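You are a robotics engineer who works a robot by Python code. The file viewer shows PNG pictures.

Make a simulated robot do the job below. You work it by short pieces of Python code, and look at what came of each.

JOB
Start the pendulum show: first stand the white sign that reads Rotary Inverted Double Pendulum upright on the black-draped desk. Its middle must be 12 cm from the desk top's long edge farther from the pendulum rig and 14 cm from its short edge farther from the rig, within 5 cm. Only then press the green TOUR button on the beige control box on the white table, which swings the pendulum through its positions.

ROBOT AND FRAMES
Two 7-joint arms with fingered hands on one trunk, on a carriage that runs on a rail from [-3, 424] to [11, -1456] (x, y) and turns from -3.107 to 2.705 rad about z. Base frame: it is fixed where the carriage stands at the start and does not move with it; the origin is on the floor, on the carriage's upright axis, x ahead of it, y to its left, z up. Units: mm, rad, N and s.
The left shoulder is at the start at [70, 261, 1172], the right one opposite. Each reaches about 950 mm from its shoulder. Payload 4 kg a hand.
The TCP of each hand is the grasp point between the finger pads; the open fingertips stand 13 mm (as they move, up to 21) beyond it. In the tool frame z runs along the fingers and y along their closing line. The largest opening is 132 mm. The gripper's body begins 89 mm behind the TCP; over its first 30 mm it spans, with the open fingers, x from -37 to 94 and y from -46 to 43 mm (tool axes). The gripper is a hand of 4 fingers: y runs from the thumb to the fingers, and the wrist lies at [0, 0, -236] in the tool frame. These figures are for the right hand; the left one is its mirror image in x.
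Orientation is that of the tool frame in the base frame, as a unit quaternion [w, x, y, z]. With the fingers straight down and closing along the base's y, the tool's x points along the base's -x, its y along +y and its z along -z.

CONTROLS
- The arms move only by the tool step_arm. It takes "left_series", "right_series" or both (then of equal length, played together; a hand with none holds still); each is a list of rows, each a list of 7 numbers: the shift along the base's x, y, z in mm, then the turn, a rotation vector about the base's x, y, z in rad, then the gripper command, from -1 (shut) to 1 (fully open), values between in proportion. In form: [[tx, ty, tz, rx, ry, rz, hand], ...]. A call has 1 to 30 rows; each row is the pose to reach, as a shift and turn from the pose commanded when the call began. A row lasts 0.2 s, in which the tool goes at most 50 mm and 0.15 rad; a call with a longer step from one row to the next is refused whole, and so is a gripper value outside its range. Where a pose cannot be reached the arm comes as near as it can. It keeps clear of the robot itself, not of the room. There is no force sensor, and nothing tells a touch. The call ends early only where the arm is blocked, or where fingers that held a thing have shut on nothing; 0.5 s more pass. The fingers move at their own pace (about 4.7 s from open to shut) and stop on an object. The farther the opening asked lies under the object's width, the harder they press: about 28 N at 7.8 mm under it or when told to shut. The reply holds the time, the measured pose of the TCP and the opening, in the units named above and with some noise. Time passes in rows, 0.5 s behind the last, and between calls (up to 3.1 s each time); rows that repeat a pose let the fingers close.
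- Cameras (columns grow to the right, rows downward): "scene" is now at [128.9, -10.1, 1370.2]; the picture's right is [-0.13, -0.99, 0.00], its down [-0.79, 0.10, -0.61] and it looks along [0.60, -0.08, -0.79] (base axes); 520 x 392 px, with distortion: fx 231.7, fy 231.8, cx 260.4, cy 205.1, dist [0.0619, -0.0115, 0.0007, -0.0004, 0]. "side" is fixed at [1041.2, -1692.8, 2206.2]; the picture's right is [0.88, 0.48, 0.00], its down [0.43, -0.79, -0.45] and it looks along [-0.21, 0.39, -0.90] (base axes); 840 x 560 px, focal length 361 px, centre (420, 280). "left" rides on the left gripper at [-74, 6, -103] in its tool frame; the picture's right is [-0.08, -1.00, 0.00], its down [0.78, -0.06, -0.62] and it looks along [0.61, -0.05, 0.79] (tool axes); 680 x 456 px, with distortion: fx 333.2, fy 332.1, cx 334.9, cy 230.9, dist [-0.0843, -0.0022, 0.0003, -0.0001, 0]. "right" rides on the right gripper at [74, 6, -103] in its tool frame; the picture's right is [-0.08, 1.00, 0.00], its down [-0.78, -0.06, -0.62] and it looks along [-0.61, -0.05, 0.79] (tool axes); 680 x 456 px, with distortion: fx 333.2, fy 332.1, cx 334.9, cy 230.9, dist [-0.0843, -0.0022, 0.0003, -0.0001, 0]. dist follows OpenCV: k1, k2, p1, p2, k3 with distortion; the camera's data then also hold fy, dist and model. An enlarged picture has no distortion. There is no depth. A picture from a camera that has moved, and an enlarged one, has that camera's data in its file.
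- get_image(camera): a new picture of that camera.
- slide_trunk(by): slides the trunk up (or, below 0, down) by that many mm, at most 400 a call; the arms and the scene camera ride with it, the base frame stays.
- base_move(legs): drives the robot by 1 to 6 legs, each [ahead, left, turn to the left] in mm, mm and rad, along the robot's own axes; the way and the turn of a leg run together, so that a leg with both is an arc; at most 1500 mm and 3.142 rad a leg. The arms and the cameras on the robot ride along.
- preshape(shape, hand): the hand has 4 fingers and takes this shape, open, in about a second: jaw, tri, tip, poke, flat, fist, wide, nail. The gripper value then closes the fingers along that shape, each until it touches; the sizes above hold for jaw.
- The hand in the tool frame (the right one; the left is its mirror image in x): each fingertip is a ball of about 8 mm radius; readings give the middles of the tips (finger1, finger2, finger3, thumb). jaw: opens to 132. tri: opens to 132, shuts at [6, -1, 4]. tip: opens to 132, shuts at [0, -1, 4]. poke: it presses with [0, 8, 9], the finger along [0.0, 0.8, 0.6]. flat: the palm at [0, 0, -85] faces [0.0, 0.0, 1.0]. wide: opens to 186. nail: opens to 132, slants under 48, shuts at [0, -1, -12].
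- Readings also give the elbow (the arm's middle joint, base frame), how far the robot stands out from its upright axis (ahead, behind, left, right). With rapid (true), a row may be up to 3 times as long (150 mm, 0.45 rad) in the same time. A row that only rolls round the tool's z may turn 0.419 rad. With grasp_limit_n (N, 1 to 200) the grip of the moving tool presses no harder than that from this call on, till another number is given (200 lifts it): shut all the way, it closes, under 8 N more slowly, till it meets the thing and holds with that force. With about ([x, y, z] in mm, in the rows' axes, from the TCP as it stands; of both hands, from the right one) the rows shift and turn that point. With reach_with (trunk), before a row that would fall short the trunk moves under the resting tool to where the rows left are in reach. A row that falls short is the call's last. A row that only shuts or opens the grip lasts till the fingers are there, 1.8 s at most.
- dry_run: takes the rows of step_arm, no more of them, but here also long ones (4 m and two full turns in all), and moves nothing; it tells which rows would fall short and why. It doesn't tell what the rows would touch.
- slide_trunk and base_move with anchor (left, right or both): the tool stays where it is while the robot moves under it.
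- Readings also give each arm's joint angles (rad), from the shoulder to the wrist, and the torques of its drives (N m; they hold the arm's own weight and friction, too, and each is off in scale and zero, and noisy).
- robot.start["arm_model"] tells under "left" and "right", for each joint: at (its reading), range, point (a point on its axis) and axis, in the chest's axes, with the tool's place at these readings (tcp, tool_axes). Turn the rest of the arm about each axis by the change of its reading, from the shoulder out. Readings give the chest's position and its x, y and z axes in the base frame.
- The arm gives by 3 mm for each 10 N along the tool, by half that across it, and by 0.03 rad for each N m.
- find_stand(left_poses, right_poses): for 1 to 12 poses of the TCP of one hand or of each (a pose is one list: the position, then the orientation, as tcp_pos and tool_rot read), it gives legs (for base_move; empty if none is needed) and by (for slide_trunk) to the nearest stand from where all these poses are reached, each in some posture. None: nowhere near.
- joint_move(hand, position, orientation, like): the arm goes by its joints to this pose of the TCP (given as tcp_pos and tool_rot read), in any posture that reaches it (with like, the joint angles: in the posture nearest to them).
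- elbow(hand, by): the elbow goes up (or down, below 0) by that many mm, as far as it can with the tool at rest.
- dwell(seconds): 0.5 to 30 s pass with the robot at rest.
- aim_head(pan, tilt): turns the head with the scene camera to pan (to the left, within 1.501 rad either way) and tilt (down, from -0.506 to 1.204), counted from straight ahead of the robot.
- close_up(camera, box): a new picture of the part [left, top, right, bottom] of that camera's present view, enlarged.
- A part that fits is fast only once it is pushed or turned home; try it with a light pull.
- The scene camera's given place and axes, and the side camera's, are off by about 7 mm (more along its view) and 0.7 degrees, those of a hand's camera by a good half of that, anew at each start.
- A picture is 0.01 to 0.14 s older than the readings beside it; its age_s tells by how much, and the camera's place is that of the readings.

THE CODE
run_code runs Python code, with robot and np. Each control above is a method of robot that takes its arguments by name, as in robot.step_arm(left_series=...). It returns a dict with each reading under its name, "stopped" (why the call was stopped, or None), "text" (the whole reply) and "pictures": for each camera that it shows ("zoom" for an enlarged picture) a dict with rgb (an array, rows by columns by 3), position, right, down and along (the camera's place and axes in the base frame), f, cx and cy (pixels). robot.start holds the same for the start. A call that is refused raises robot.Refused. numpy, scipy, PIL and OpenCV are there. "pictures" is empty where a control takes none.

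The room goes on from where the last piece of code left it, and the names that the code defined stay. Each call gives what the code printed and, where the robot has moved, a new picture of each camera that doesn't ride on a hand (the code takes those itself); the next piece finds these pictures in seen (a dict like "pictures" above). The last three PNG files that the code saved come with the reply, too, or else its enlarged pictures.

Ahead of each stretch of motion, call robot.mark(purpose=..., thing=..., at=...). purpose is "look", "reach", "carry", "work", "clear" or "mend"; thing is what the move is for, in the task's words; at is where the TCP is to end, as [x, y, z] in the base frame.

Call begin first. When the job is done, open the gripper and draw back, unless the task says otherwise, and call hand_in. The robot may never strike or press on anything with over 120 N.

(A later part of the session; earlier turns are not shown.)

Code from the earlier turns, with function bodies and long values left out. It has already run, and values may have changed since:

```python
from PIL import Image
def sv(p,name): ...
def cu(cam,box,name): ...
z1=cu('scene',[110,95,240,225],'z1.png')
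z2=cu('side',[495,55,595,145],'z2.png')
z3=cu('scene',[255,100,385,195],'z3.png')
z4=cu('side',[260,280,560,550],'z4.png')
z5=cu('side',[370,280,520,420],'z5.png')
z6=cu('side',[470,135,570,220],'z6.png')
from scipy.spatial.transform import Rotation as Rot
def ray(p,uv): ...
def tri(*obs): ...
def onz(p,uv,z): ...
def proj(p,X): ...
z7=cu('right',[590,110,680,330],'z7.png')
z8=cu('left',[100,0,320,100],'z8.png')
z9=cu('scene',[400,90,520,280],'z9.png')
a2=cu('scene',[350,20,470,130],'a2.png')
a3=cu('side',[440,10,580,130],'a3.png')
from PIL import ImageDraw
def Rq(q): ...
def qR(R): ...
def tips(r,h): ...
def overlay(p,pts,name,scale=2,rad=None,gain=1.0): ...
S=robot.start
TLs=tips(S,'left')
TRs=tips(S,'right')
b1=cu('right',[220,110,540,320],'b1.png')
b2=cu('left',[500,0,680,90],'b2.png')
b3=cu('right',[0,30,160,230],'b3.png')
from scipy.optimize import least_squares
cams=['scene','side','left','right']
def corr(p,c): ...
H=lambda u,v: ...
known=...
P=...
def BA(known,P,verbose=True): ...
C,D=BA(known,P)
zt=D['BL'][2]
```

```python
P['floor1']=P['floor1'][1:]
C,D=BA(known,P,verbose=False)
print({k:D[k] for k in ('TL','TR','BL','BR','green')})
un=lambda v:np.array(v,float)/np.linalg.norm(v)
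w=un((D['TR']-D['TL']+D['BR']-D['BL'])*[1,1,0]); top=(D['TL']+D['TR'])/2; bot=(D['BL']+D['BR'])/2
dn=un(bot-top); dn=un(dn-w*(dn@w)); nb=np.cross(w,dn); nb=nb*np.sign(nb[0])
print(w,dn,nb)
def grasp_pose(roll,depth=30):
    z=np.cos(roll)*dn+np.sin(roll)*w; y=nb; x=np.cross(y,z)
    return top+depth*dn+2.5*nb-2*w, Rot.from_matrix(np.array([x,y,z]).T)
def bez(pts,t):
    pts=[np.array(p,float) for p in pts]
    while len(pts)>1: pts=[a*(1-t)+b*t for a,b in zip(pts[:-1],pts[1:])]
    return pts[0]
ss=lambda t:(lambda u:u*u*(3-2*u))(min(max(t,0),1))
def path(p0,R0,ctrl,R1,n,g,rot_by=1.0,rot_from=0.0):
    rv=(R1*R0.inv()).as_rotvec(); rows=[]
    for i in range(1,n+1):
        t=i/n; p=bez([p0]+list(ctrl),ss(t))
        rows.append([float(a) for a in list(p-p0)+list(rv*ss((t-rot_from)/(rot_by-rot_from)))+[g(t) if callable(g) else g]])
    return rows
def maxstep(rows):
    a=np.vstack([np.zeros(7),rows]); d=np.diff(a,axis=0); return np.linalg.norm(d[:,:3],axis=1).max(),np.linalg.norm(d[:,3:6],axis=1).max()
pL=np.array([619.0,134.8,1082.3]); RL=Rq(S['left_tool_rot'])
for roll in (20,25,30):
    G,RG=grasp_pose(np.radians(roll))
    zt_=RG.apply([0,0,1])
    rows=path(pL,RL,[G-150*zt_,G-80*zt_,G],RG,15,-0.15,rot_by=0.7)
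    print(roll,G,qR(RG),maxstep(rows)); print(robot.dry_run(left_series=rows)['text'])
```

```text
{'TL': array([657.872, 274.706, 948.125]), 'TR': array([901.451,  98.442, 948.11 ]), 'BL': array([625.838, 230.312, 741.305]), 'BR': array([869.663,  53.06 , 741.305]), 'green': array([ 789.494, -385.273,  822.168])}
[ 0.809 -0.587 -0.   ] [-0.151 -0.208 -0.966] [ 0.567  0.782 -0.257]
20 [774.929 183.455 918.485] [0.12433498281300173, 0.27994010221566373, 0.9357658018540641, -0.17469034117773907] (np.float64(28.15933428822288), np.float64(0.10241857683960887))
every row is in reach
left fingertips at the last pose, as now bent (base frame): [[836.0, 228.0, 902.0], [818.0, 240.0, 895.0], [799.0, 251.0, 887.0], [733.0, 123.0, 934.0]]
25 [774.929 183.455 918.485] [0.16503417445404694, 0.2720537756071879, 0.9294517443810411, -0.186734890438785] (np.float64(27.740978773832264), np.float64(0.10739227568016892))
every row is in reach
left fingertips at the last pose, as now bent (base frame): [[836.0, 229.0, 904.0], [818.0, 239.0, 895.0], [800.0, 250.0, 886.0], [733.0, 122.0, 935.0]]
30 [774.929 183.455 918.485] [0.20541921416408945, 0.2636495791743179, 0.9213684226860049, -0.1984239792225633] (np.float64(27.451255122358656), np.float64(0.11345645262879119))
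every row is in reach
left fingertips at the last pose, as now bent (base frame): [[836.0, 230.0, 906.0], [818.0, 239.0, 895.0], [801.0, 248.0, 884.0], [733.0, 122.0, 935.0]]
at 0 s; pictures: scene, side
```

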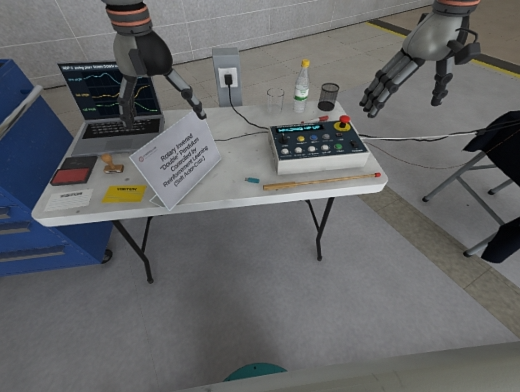

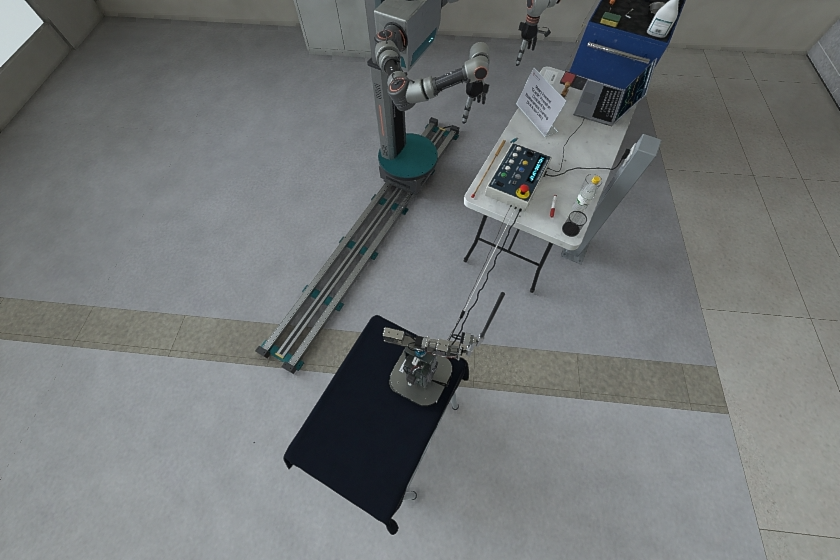

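```python
G,RG=grasp_pose(np.radians(25)); zt_=RG.apply([0,0,1])
rows=path(pL,RL,[G-150*zt_,G-80*zt_,G],RG,15,-0.25,rot_by=0.7)
ok=True
for r_ in rows:
    p=pL+r_[:3]; loc=[(p-top)@w,(p-top)@dn,(p-top)@nb]
    if loc[1]>-40 and abs(loc[2]-2.5)>12: ok=False
    print(np.round(loc))
if ok:
    robot.mark(purpose='reach',thing='white sign',at=G.tolist())
    r=robot.step_arm(left_series=rows); print(r['text'])
    pl=robot.get_image(camera='left')['pictures']['left']; sv(pl,'l.png')
    c1=cu('scene',[100,70,240,225],'c1.png'); c2=cu('side',[490,30,595,145],'c2.png')
```

```text
[ -98.  -95. -160.]
[ -95.  -96. -143.]
[ -89.  -96. -119.]
[-82. -94. -92.]
[-74. -89. -66.]
[-65. -82. -43.]
[-55. -70. -26.]
[-46. -56. -13.]
[-37. -40.  -5.]
[-28. -23.  -0.]
[-19.  -7.   2.]
[-12.   8.   2.]
[-7. 20.  2.]
[-3. 27.  2.]
[-2. 30.  3.]
time_s: 3.7
left_tcp_pos: [775.3, 184.4, 917.3]
left_tool_rot: [0.164, 0.271, 0.931, -0.183]
left_opening: 49.4
left_shape: jaw
left_fingertips: [[-23.1, 33.4, 5.4], [-1.0, 32.3, 4.5], [23.2, 32.4, 4.4], [0.1, -34.4, 4.4]]
left_joint angles: [1.44, 0.463, -1.499, 0.726, -1.255, 1.182, -1.97]
left_joint torques: [37.3, -0.31, 12.39, 1.19, 1.35, -0.61, 0.01]
left_elbow: [414.4, 399.3, 1128.9]
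right_tcp_pos: [572.0, -372.4, 1100.5]
right_tool_rot: [0.0, 0.001, 1.0, 0.0]
right_opening: 132.0
right_shape: jaw
right_fingertips: [[22.9, 73.7, 5.5], [-0.3, 73.8, 4.2], [-22.8, 73.9, 4.6], [0.3, -75.2, 3.3]]
right_joint angles: [1.625, 0.915, -1.173, 1.388, -1.621, 2.011, 2.04]
right_joint torques: [19.11, -0.43, 6.76, -0.65, 0.7, -0.33, -0.11]
right_elbow: [320.4, -538.2, 1196.8]
left joints allow a turn about the tool's z of: [1.047, -5.061]
trunk travel left (down, up): [-649.0, 291.0]
robot x, y, heading: [-0.5, 3.4, 0.001]
stands out: [840.0, 219.0, 635.0, 1667.0]
chest position: [0.2, 0.1, 1172.2]
chest axes: [[1.0, 0.0, 0.0001], [0.0, 1.0, 0.0], [-0.0001, 0.0, 1.0]]
head pan, tilt: [-0.127, 0.918]
c1.png (392, 520, 3) {'position': array([ 128.9,  -10.1, 1370.2]), 'right': array([-0.127, -0.992,  0.   ]), 'down': array([-0.788,  0.101, -0.608]), 'along': array([ 0.603, -0.077, -0.794]), 'f': 595.1, 'cx': 486.1, 'cy': 340.4, 'age_s': 0.12}
c2.png (560, 840, 3) {'position': array([ 1041.2, -1692.8,  2206.2]), 'right': array([0.88 , 0.476, 0.   ]), 'down': array([ 0.426, -0.787, -0.446]), 'along': array([-0.212,  0.392, -0.895]), 'f': 1756.8, 'cx': -176.5, 'cy': 1217.4, 'age_s': 0.108}
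at 6 s; pictures: scene, side, l.png, c1.png, c2.png
```

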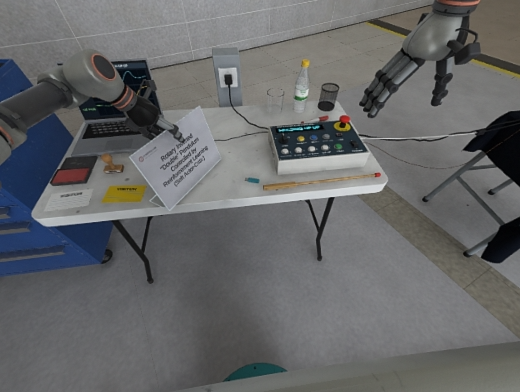

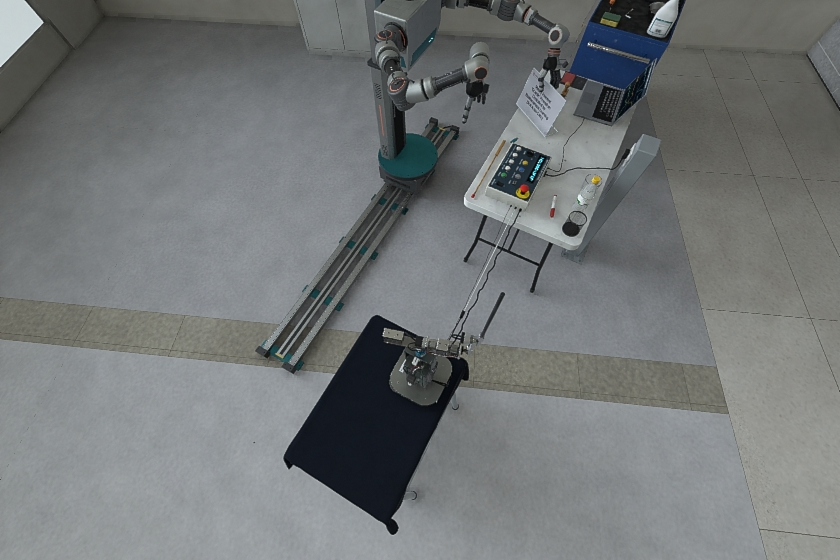

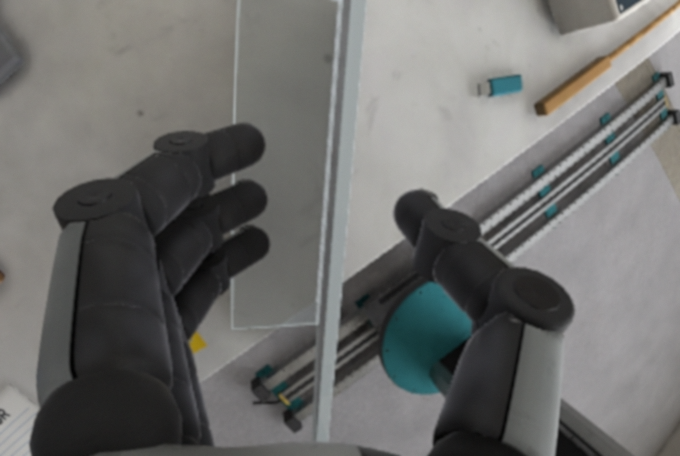

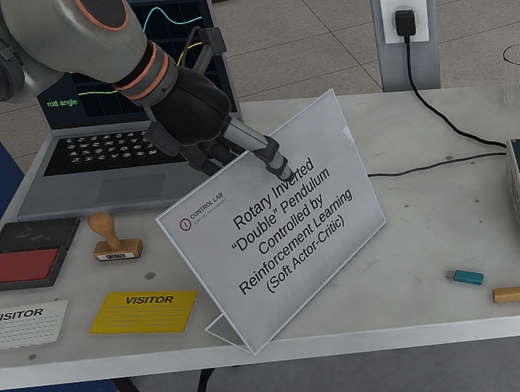

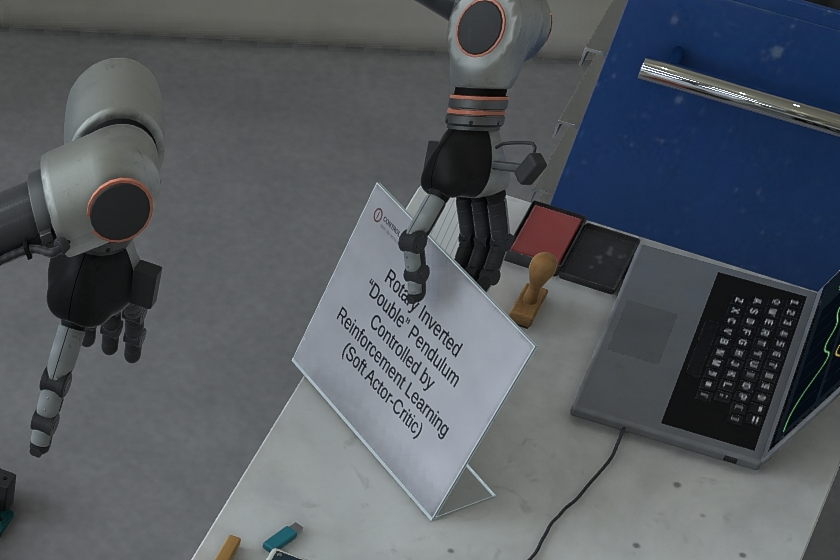

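```python
pl_pre=pl
def brief(r,h):
    print(r['stopped'],{k:r[k] for k in r if k.startswith(h+'_') or k in('time_s','robot x, y, heading','chest position','head pan, tilt')})
r=robot.step_arm(left_series=[[0,0,0,0,0,0,-1]]); brief(r,'left'); r_grip=r
pl_grip=robot.get_image(camera='left')['pictures']['left']; sv(pl_grip,'l0.png')
if r['left_opening']<7:
    Pc=np.array([620,110,1060.])
    rows=path(G,RG,[G+[0,0,110],G+[-20,-10,142],Pc],RG,13,-1)
    robot.mark(purpose='carry',thing='white sign',at=Pc.tolist())
    r=robot.step_arm(left_series=rows); brief(r,'left')
    pl=robot.get_image(camera='left')['pictures']['left']; sv(pl,'l.png')
    c2=cu('side',[460,10,595,145],'c2.png')
```

```text
None {'time_s': 9.5, 'left_tcp_pos': [775.4, 184.0, 917.2], 'left_tool_rot': [0.164, 0.271, 0.931, -0.183], 'left_opening': 1.7, 'left_shape': 'jaw', 'left_fingertips': [[-23.5, 6.1, 3.8], [-0.3, 7.0, 3.9], [22.6, 6.8, 5.0], [-0.7, -8.5, 3.0]], 'left_joint angles': [1.44, 0.463, -1.499, 0.728, -1.255, 1.182, -1.97], 'left_joint torques': [39.92, -1.02, 11.95, 0.15, 1.45, -0.5, 0.02], 'left_elbow': [414.4, 399.3, 1128.9], 'robot x, y, heading': [-0.5, 3.4, 0.001], 'chest position': [0.4, 0.1, 1172.2], 'head pan, tilt': [-0.127, 0.918]}
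None {'time_s': 12.6, 'left_tcp_pos': [620.8, 109.6, 1059.8], 'left_tool_rot': [0.164, 0.27, 0.93, -0.186], 'left_opening': 1.6, 'left_shape': 'jaw', 'left_fingertips': [[-23.5, 6.1, 3.8], [-0.3, 7.0, 3.9], [22.6, 6.8, 5.0], [-0.7, -8.5, 3.0]], 'left_joint angles': [1.698, 0.688, -1.522, 1.503, -1.326, 1.227, -1.328], 'left_joint torques': [32.9, -2.06, 18.52, -1.92, 1.72, -0.83, -0.17], 'left_elbow': [375.6, 473.0, 1210.3], 'robot x, y, heading': [-0.5, 3.4, 0.001], 'chest position': [-0.4, -0.8, 1169.1], 'head pan, tilt': [-0.127, 0.918]}
c2.png (560, 840, 3) {'position': array([ 1041.2, -1692.8,  2206.2]), 'right': array([0.88 , 0.476, 0.   ]), 'down': array([ 0.426, -0.787, -0.446]), 'along': array([-0.212,  0.392, -0.895]), 'f': 1496.5, 'cx': -25.9, 'cy': 1120.0, 'age_s': 0.135}
at 14 s; pictures: scene, side, l0.png, l.png, c2.png
```

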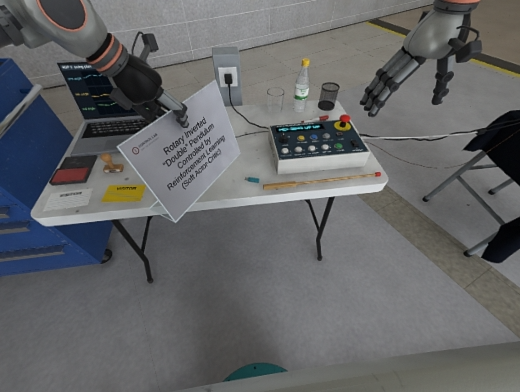

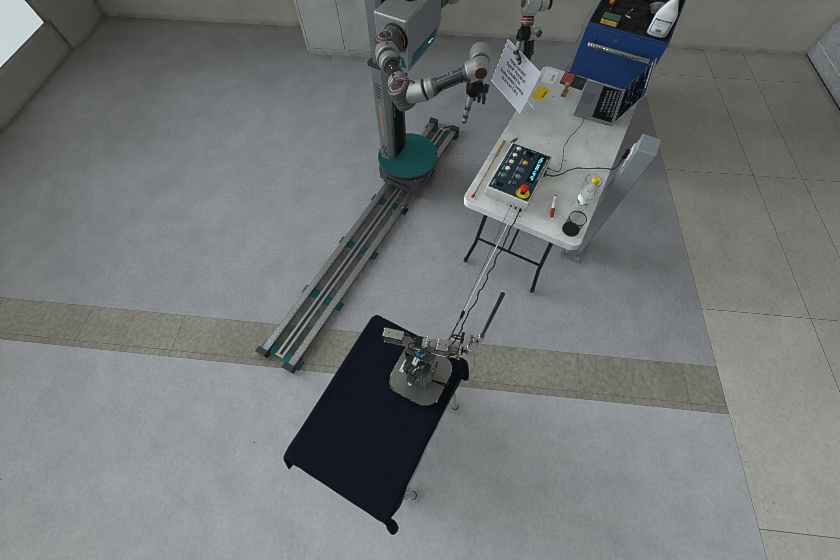

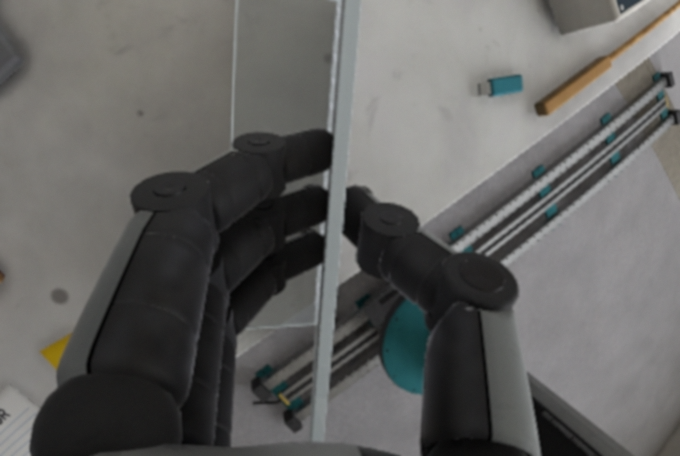

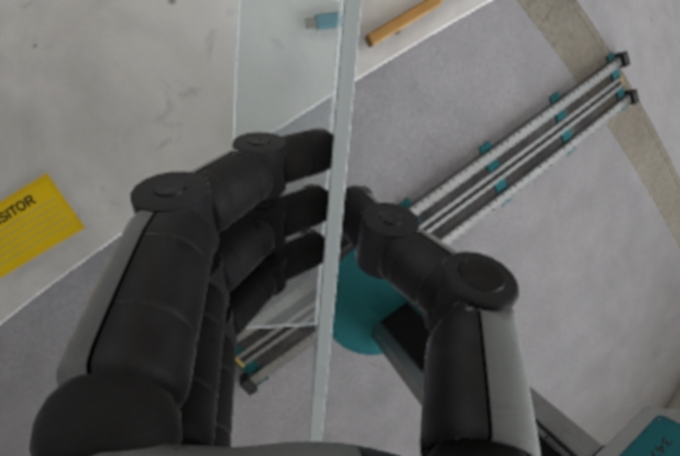

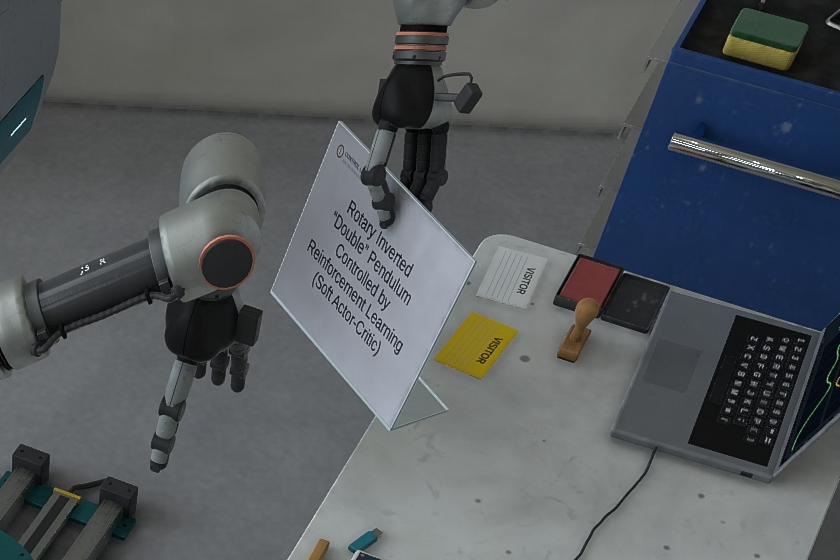

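```python
r_carry=r
d1=cu('side',[370,310,480,410],'d1.png')
z5c=corr(z5,C['side'])
for zd in (700,740):
    A=(onz(z5c,(411,339),zd+12)+onz(z5c,(233,409),zd+12))/2
    zs=np.arange(900,1400,5); 
    # arm top centre line in z5
    a_,b_=np.array([213,213.]),np.array([411,260.])
    dd=[abs(np.cross(un(b_-a_),proj(z5c,[A[0],A[1],z])-a_)) for z in zs]; za=zs[int(np.argmin(dd))]
    print(zd,A,za,[onz(z5c,uv,za) for uv in [(172,224),(180,190),(480,270)]])
AM=S['arm_model']
def fk(h,q):
    m=AM[h]; pts=[np.array(p,float) for p in m['point']]+[np.array(m['tcp'],float)]; ax=[np.array(a,float) for a in m['axis']]; T=Rot.from_matrix(np.array(m['tool_axes']).T)
    for i in range(7):
        Rr=Rot.from_rotvec(un(ax[i])*(q[i]-m['at'][i]))
        for j in range(i+1,8): pts[j]=pts[i]+Rr.apply(pts[j]-pts[i])
        for j in range(i+1,7): ax[j]=Rr.apply(ax[j])
        T=Rr*T
    return np.array(pts),T
def fkw(r,h):
    pts,T=fk(h,r[h+'_joint angles']); return np.array(r['chest position'])+pts@np.array(r['chest axes'])
print(fkw(r,'left'))
yaw0=np.arctan2(w[1],w[0]); RP=Rot.from_rotvec([0,0,-np.pi/2-yaw0])*RG
print(robot.find_stand(left_poses=[[735,-1770,915]+qR(RP),[735,-1740,1000]+qR(RP)])['text'])
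```

```text
d1.png (560, 840, 3) {'position': array([ 1041.2, -1692.8,  2206.2]), 'right': array([0.88 , 0.476, 0.   ]), 'down': array([ 0.426, -0.787, -0.446]), 'along': array([-0.212,  0.392, -0.895]), 'f': 2020.3, 'cx': 392.0, 'cy': -168.0, 'age_s': 0.121}
700 [  886.456 -1421.589   712.   ] 1180 [array([  786.113, -1463.717,  1180.   ]), array([  777.692, -1438.539,  1180.   ]), array([  999.403, -1386.278,  1180.   ])]
740 [  890.648 -1428.778   752.   ] 1210 [array([  793.643, -1470.342,  1210.   ]), array([  785.469, -1445.903,  1210.   ]), array([ 1000.671, -1395.176,  1210.   ])]
[[  69.6    187.1   1169.06 ]
 [  69.6    260.2   1169.053]
 [ 155.3    331.235 1180.011]
 [ 374.646  472.557 1209.484]
 [ 468.553  417.207 1226.523]
 [ 571.938  211.476 1266.753]
 [ 583.26   187.504 1218.565]
 [ 620.575  108.465 1059.724]]
legs: [[9.0, -1192.5, 0.0], [0.0, 0.0, -1.571]]
by: 0.0
at 14 s; pictures: scene, side, d1.png
```

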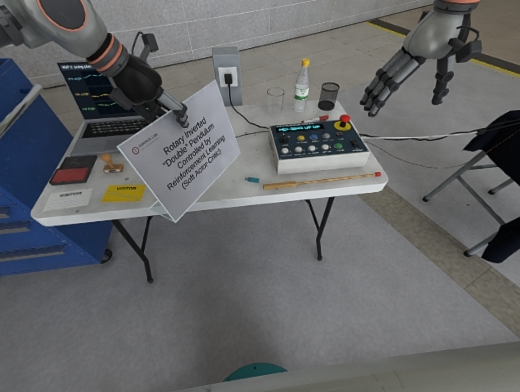

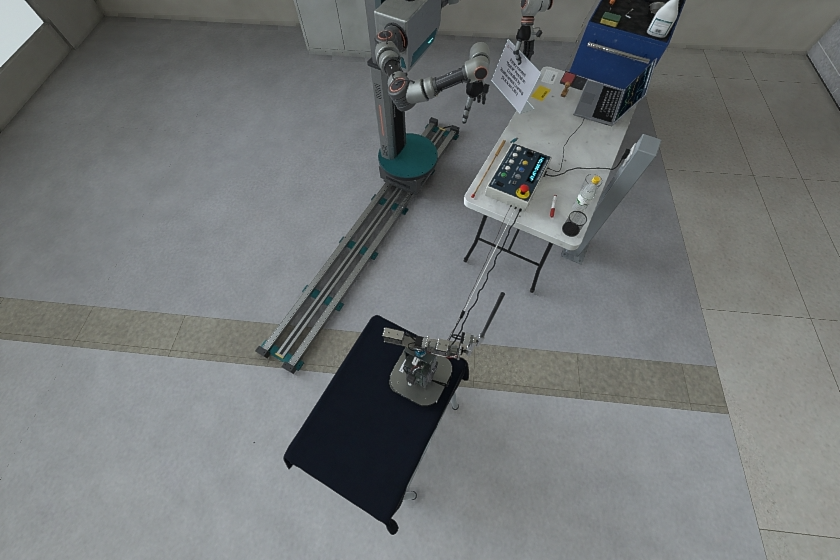

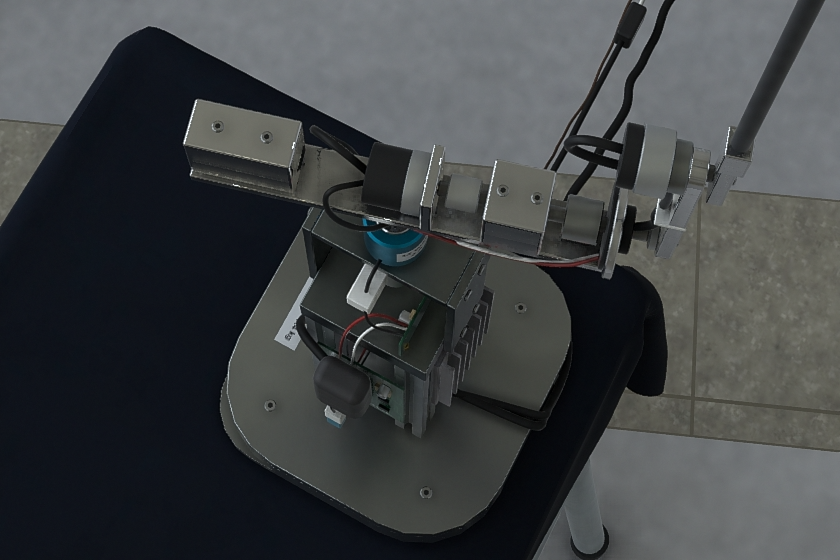

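```python
def rail_x(y): return -3+(424-y)*14/1880
def leg_to(r,y,hd):
    x0,y0,h0=r['robot x, y, heading']; th=hd-h0; d=np.array([rail_x(y)-x0,y-y0,0])
    v=Rot.from_rotvec([0,0,-(h0+th/2)]).apply(d)/np.sinc(th/2/np.pi)
    return [float(v[0]),float(v[1]),float(th)]
leg=leg_to(r,-1440,-0.72); print(leg,np.hypot(*leg[:2]))
end=np.array([rail_x(-1440),-1440,0])+Rot.from_rotvec([0,0,-0.72]).apply(Pc)
robot.mark(purpose='carry',thing='white sign',at=end.tolist())
r=robot.elbow(hand='left',by=-160); brief(r,'left')
if r['left_opening']>0.5:
    r=robot.base_move(legs=[leg]); print(r['text'])
    pl=robot.get_image(camera='left')['pictures']['left']; sv(pl,'l.png')
```

```text
[529.8527207121416, -1376.750996902618, -0.721] 1475.1905684074893
None {'time_s': 15.9, 'left_tcp_pos': [621.3, 110.1, 1059.7], 'left_tool_rot': [0.164, 0.269, 0.93, -0.189], 'left_opening': 1.6, 'left_shape': 'jaw', 'left_fingertips': [[-23.5, 6.1, 3.8], [-0.3, 7.0, 3.9], [22.6, 6.8, 5.0], [-0.7, -8.5, 3.0]], 'left_joint angles': [1.143, 0.419, -0.565, 1.51, -1.927, 1.82, -1.365], 'left_joint torques': [35.4, -0.58, 12.72, 4.38, 1.34, -0.72, -0.13], 'left_elbow': [398.8, 394.9, 1054.6], 'robot x, y, heading': [-0.5, 3.4, 0.001], 'chest position': [0.2, -1.2, 1173.2], 'head pan, tilt': [-0.127, 0.918]}
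time_s: 23.9
left_tcp_pos: [558.2, -1768.9, 1059.5]
left_tool_rot: [0.091, 0.571, 0.782, -0.231]
left_opening: 1.0
left_shape: jaw
left_fingertips: [[-23.5, 6.1, 3.8], [0.4, 5.2, 5.4], [22.8, 5.6, 4.0], [-0.2, -10.0, 3.3]]
left_joint angles: [1.147, 0.419, -0.569, 1.511, -1.927, 1.819, -1.363]
left_joint torques: [34.48, -1.11, 12.69, 3.96, 1.36, -0.87, -0.03]
left_elbow: [570.0, -1402.5, 1053.4]
right_tcp_pos: [211.6, -2107.5, 1100.7]
right_tool_rot: [0.0, 0.341, 0.94, 0.0]
right_opening: 132.0
right_shape: jaw
right_fingertips: [[22.9, 73.7, 5.5], [-0.3, 73.8, 4.2], [-22.8, 73.9, 4.6], [0.3, -75.2, 3.3]]
right_joint angles: [1.627, 0.915, -1.178, 1.389, -1.618, 2.007, 2.04]
right_joint torques: [19.34, -1.3, 6.99, -0.78, 0.7, -0.32, -0.14]
right_elbow: [-90.4, -2071.3, 1200.9]
trunk travel left (down, up): [-650.0, 290.0]
robot x, y, heading: [13.0, -1454.5, -0.692]
stands out: [686.0, 1443.0, 1671.0, 615.0]
chest position: [12.6, -1453.2, 1172.9]
chest axes: [[0.7677, -0.6409, -0.0007], [0.6409, 0.7677, 0.0003], [0.0003, -0.0007, 1.0]]
head pan, tilt: [-0.127, 0.918]
cut short: leg 1
at 25 s; pictures: scene, side, l.png
```

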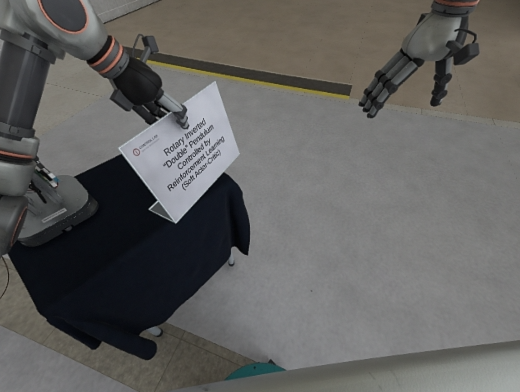

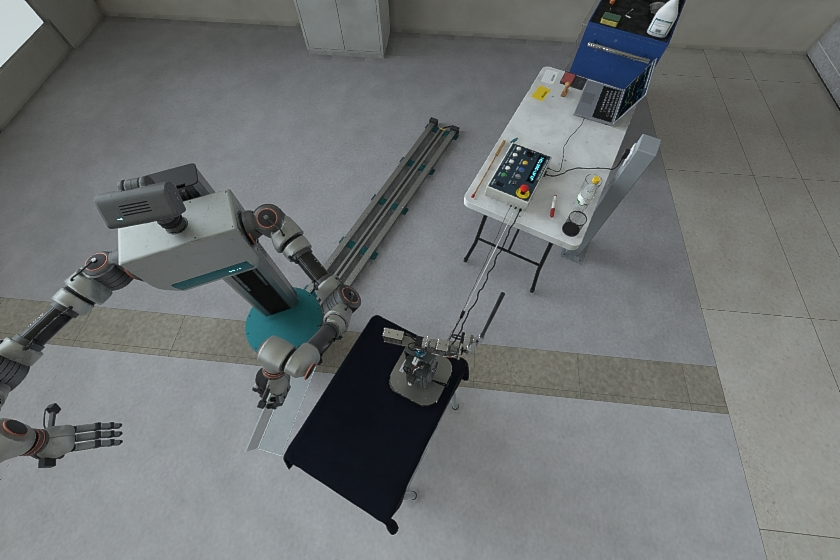

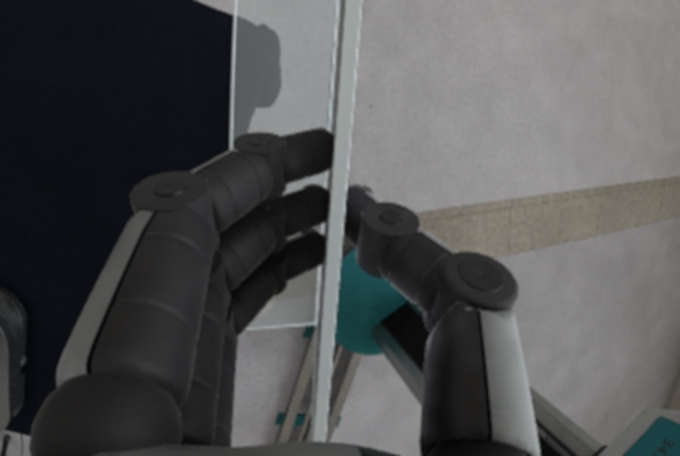

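```python
r_desk=r; pl_desk=pl
def cug(cam,box,name,gamma=0.55,scale=1):
    p=robot.close_up(camera=cam,box=box)['pictures']['zoom']
    im=Image.fromarray((255*(np.asarray(p['rgb'])/255.)**gamma).astype('uint8')); im.resize((im.width*scale,im.height*scale),Image.LANCZOS).save(name); return p
e1=cug('scene',[0,150,120,260],'e1.png',scale=2)
e2=cug('scene',[100,70,290,270],'e2.png',scale=2)
e3=cug('side',[230,300,480,540],'e3.png',scale=2)
```

```text
at 25 s; pictures: e1.png, e2.png, e3.png
```

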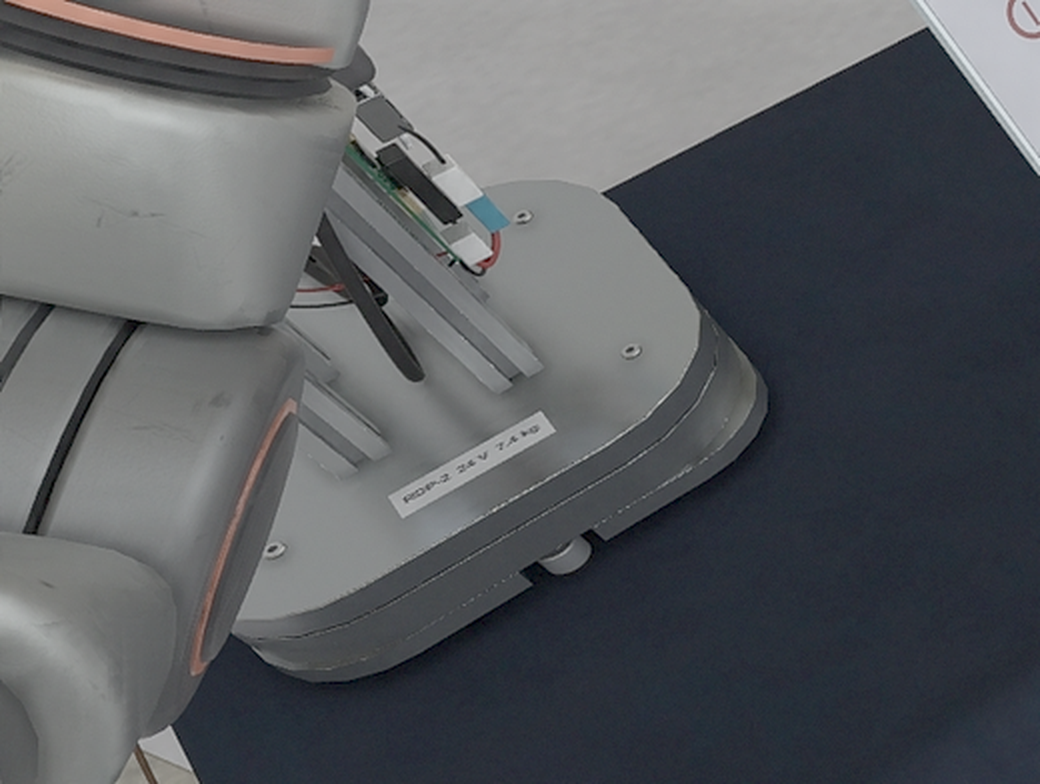

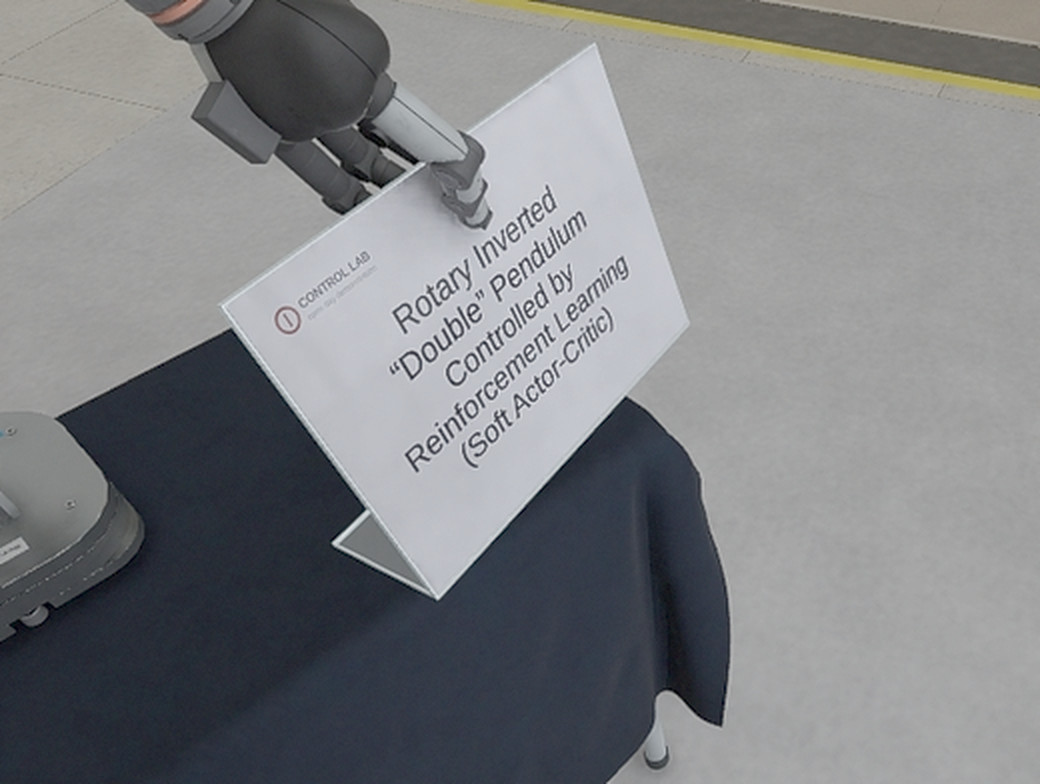

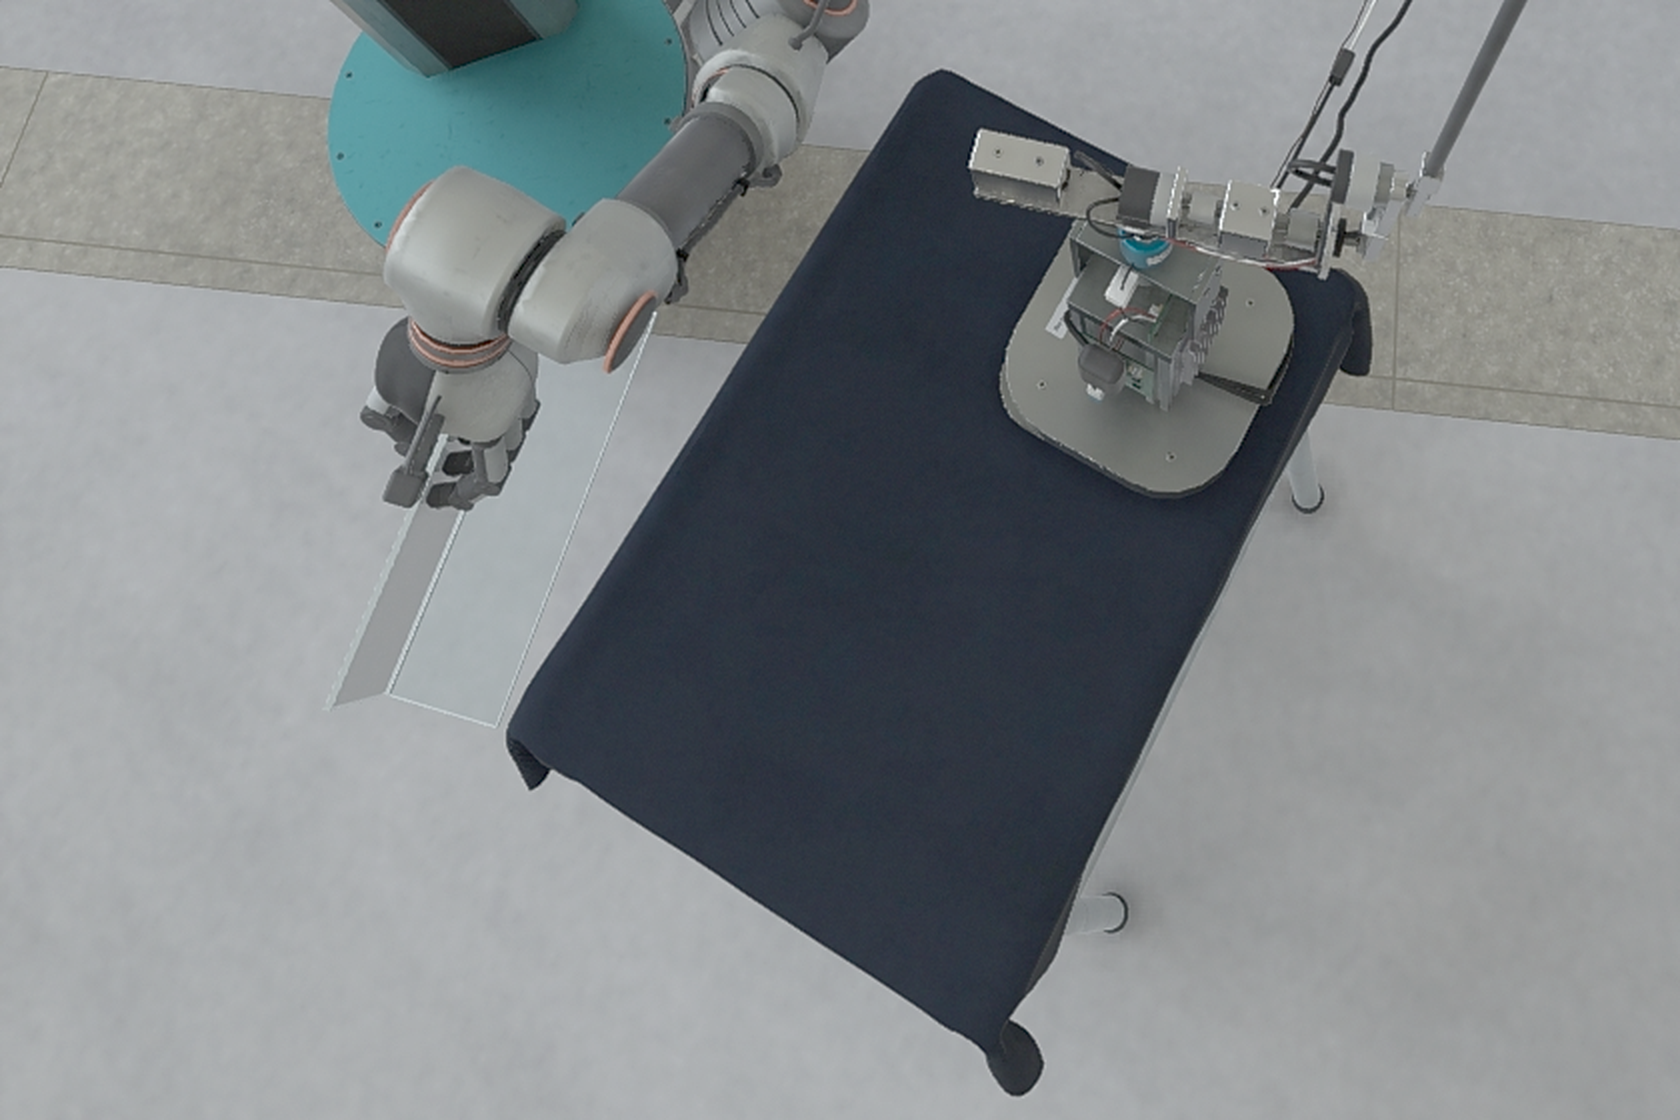

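```python
P['r1']=[('scene',e1,H(630,351)),('side',d1,(270,406))]
P['r2']=[('scene',e1,H(523,216)),('side',d1,(426,492))]
P['r3']=[('scene',e1,H(555,429)),('side',d1,(275,343))]
P['TR2']=[('scene',e2,H(595,43)),('side',e3,H(328,709))]
P['BR2']=[('scene',e2,H(690,323)),('side',e3,H(386,692))]
C,D=BA(known,P)
def Tof(r,h='left'): return np.array(r[h+'_tcp_pos']),Rq(r[h+'_tool_rot'])
pg,Rg=Tof(r_grip); pn,Rn=Tof(r_desk)
D['FL']=onz(corr(z1,C['scene']),(181,319),D['BL'][2]); D['FR']=onz(corr(z2,C['side']),(501,477),D['BL'][2])
loc={k:Rg.inv().apply(D[k]-pg) for k in('TL','TR','BL','BR','FL','FR')}
e1c=corr(e1,C['scene']);e2c=corr(e2,C['scene']);e3c=corr(e3,C['side'])
for k in loc:
    X=pn+Rn.apply(loc[k]); print(k,X,2*proj(e2c,X),2*proj(e3c,X))
def plane(p,a,b):
    o,d1_=ray(p,a);o,d2_=ray(p,b);return o,un(np.cross(d1_,d2_))
def hit(p,uv,pl_):
    o,d=ray(p,uv);return o+d*((pl_[0]-o)@pl_[1])/(d@pl_[1])
pf=plane(e3c,H(1240,545),H(1150,735))
print('far edge',hit(e1c,H(604,193),pf),hit(e1c,H(926,28),pf))
pn_=plane(e3c,H(830,210),H(600,580))
print('near edge',hit(e2c,H(200,740),pn_),hit(e2c,H(380,620),pn_))
f1=cug('scene',[0,220,200,380],'f1.png',gamma=0.45,scale=2)
f2=cug('left',[0,0,400,270],'f2.png',scale=2)
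```

```text
cost 11.611848228551366
scene [-1.826  0.997  1.968] [ 0.503  0.205 -0.123]
side [ 2.288 -1.89   7.111] [-0.213 -0.558 -0.113]
left [-1.073  1.274 -0.247] [ 0.005 -0.141  0.083]
right [ 1.866  1.461 -3.424] [-0.053 -0.111 -0.121]
TL [658.098 273.625 948.563] [[0.3, -0.8], [-1.0, 0.9], [-0.3, 0.1]]
BL [626.097 229.228 742.168] [[0.2, 0.4], [-0.2, -0.4], [0.0, -0.2]]
BR [869.354  51.902 742.162] [[-0.6, -0.8], [-0.5, 0.3]]
TR [901.264  97.256 948.599] [[0.1, -0.5], [-0.3, -0.2]]
logo [673.276 255.514 926.317] [[-0.4, 0.4], [0.9, -0.2], [0.2, 0.0]]
s1 [ 751.338 -162.028  817.349] [[0.5, -0.3], [1.0, 0.1], [0.2, -0.5], [0.0, 0.1]]
s2 [ 753.242 -480.153  817.407] [[-1.4, -0.5], [0.4, -0.2], [-1.5, -0.9]]
s3 [ 948.687 -160.413  816.743] [[-0.4, -0.6], [-0.4, 0.1], [-0.1, 0.1]]
s4 [ 951.346 -478.882  816.962] [[-0.2, 0.3], [0.4, 0.1]]
green [ 788.856 -385.484  822.914] [[1.6, 0.9], [0.2, 0.1], [0.9, 0.5]]
yellow [ 853.802 -260.169  821.544] [[0.2, 0.4], [0.1, -0.0], [0.1, 0.2]]
blue [ 853.664 -310.676  822.147] [[0.2, -0.1], [-0.4, 0.4], [0.6, 0.4]]
upup [ 789.263 -335.881  822.349] [[-0.1, 0.4], [0.0, -0.2], [-0.2, 0.3]]
stop [ 913.737 -444.42   851.827] [[0.3, 2.0], [-0.3, 0.0], [0.4, 1.9]]
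power [ 794.738 -448.726  823.722] [[-0.4, 1.9], [-0.6, -0.3], [-0.2, 2.0]]
floor1 [ 1110.767 -1183.533    -0.005] [[-0.2, -0.2], [0.2, -0.0]]
r1 [  834.207 -1506.046   795.308] [[0.3, -0.2], [0.1, -0.2]]
r2 [  953.961 -1505.09    794.842] [[-0.6, 0.4], [-0.3, 0.5]]
r3 [  815.555 -1467.113   793.986] [[0.7, -0.4], [0.4, -0.7]]
TR2 [  599.778 -1912.037  1093.084] [[-0.1, 0.1], [-0.1, 0.0]]
BR2 [  546.628 -1925.699   887.472] [[-0.4, 0.2], [-0.3, 0.1]]
[[-0.7, 0.5], [-0.6, -0.5], [0.7, -0.5], [1.1, -0.9], [-0.3, 2.0], [-1.0, 0.7], [-0.8, -0.2], [-1.1, -0.7], [-0.1, -1.3], [0.1, 0.7], [1.2, 0.1], [0.4, 0.4], [1.1, -0.6]]
TL [  525.781 -1624.778  1090.384] [228.349 308.26 ] [529.754 235.796]
TR [  599.357 -1916.019  1091.348] [600.337  44.005] [324.095 715.236]
BL [  471.708 -1639.261   884.325] [443.898 598.762] [551.222 289.347]
BR [  544.74  -1931.296   885.253] [696.062 323.297] [379.464 698.57 ]
FL [  556.263 -1617.219   883.795] [340.1   546.136] [655.489 316.575]
FR [  631.136 -1906.445   884.707] [601.778 291.619] [498.298 729.573]
far edge [ 1032.318 -1536.802   732.843] [ 1034.927 -1715.744   731.929]
near edge [  590.784 -1476.75    760.961] [  590.812 -1619.58    753.022]
at 25 s; pictures: f1.png, f2.png
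```

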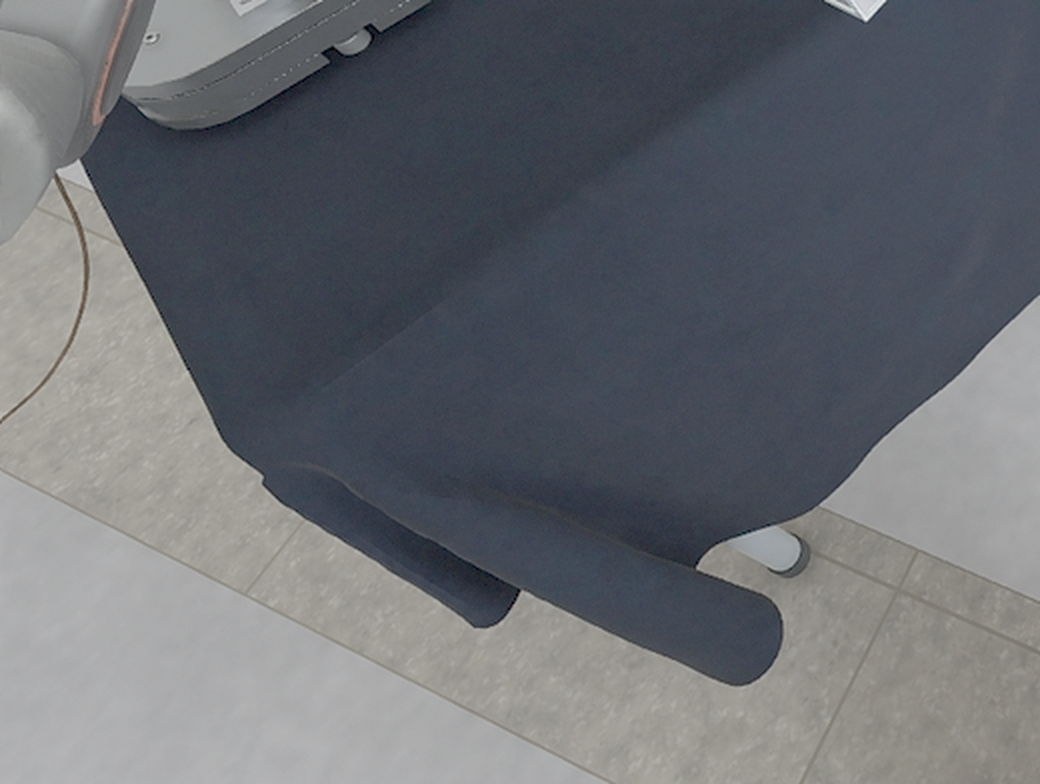

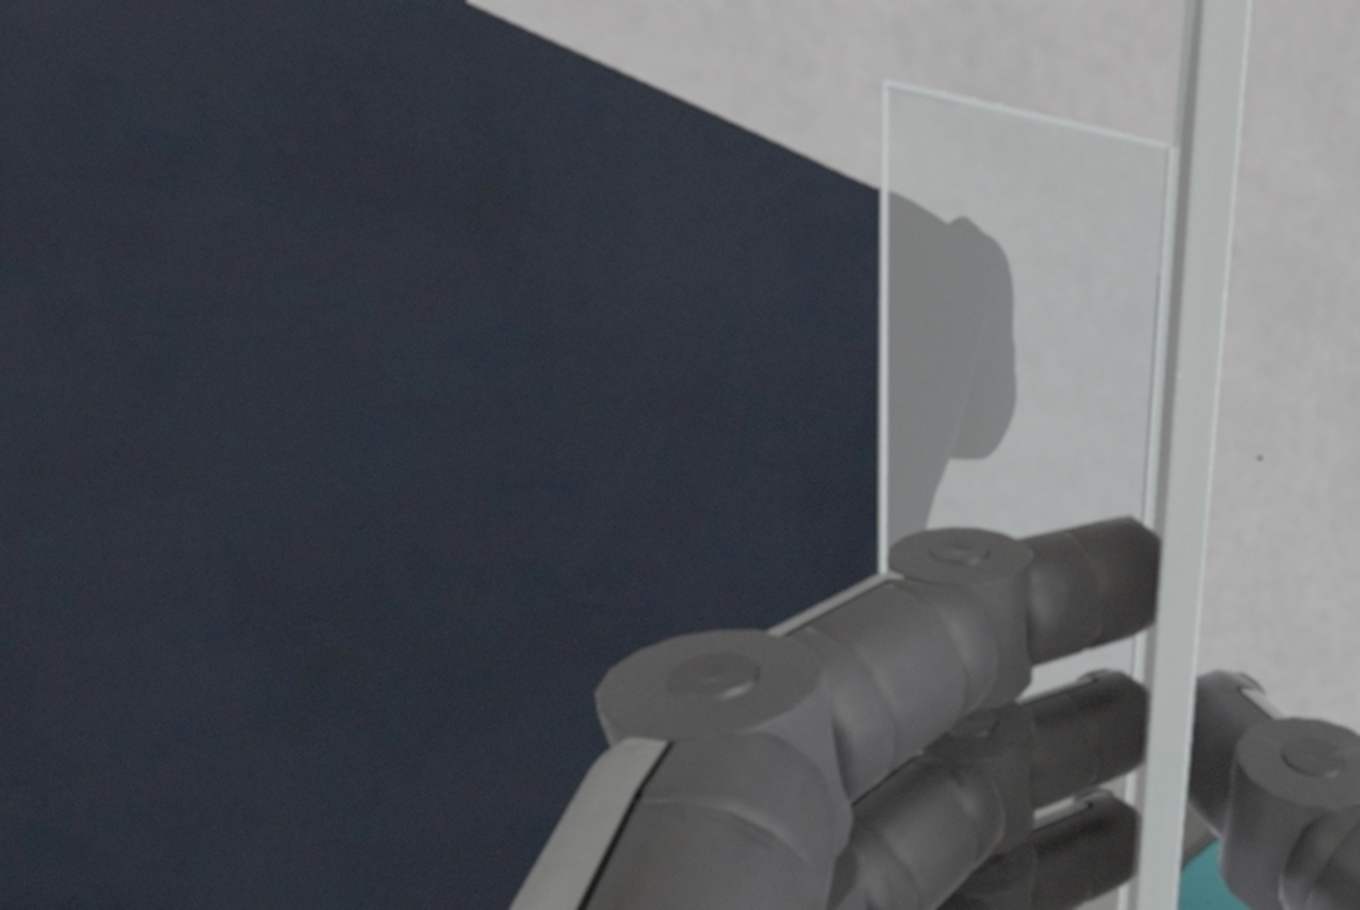

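```python
g1=cug('side',[380,360,460,415],'g1.png',gamma=0.5,scale=2)
g2=cug('scene',[15,180,105,255],'g2.png',gamma=0.5,scale=2)
g3=cug('left',[0,270,120,456],'g3.png',gamma=0.5,scale=2)
```

```text
at 25 s; pictures: g1.png, g2.png, g3.png
```

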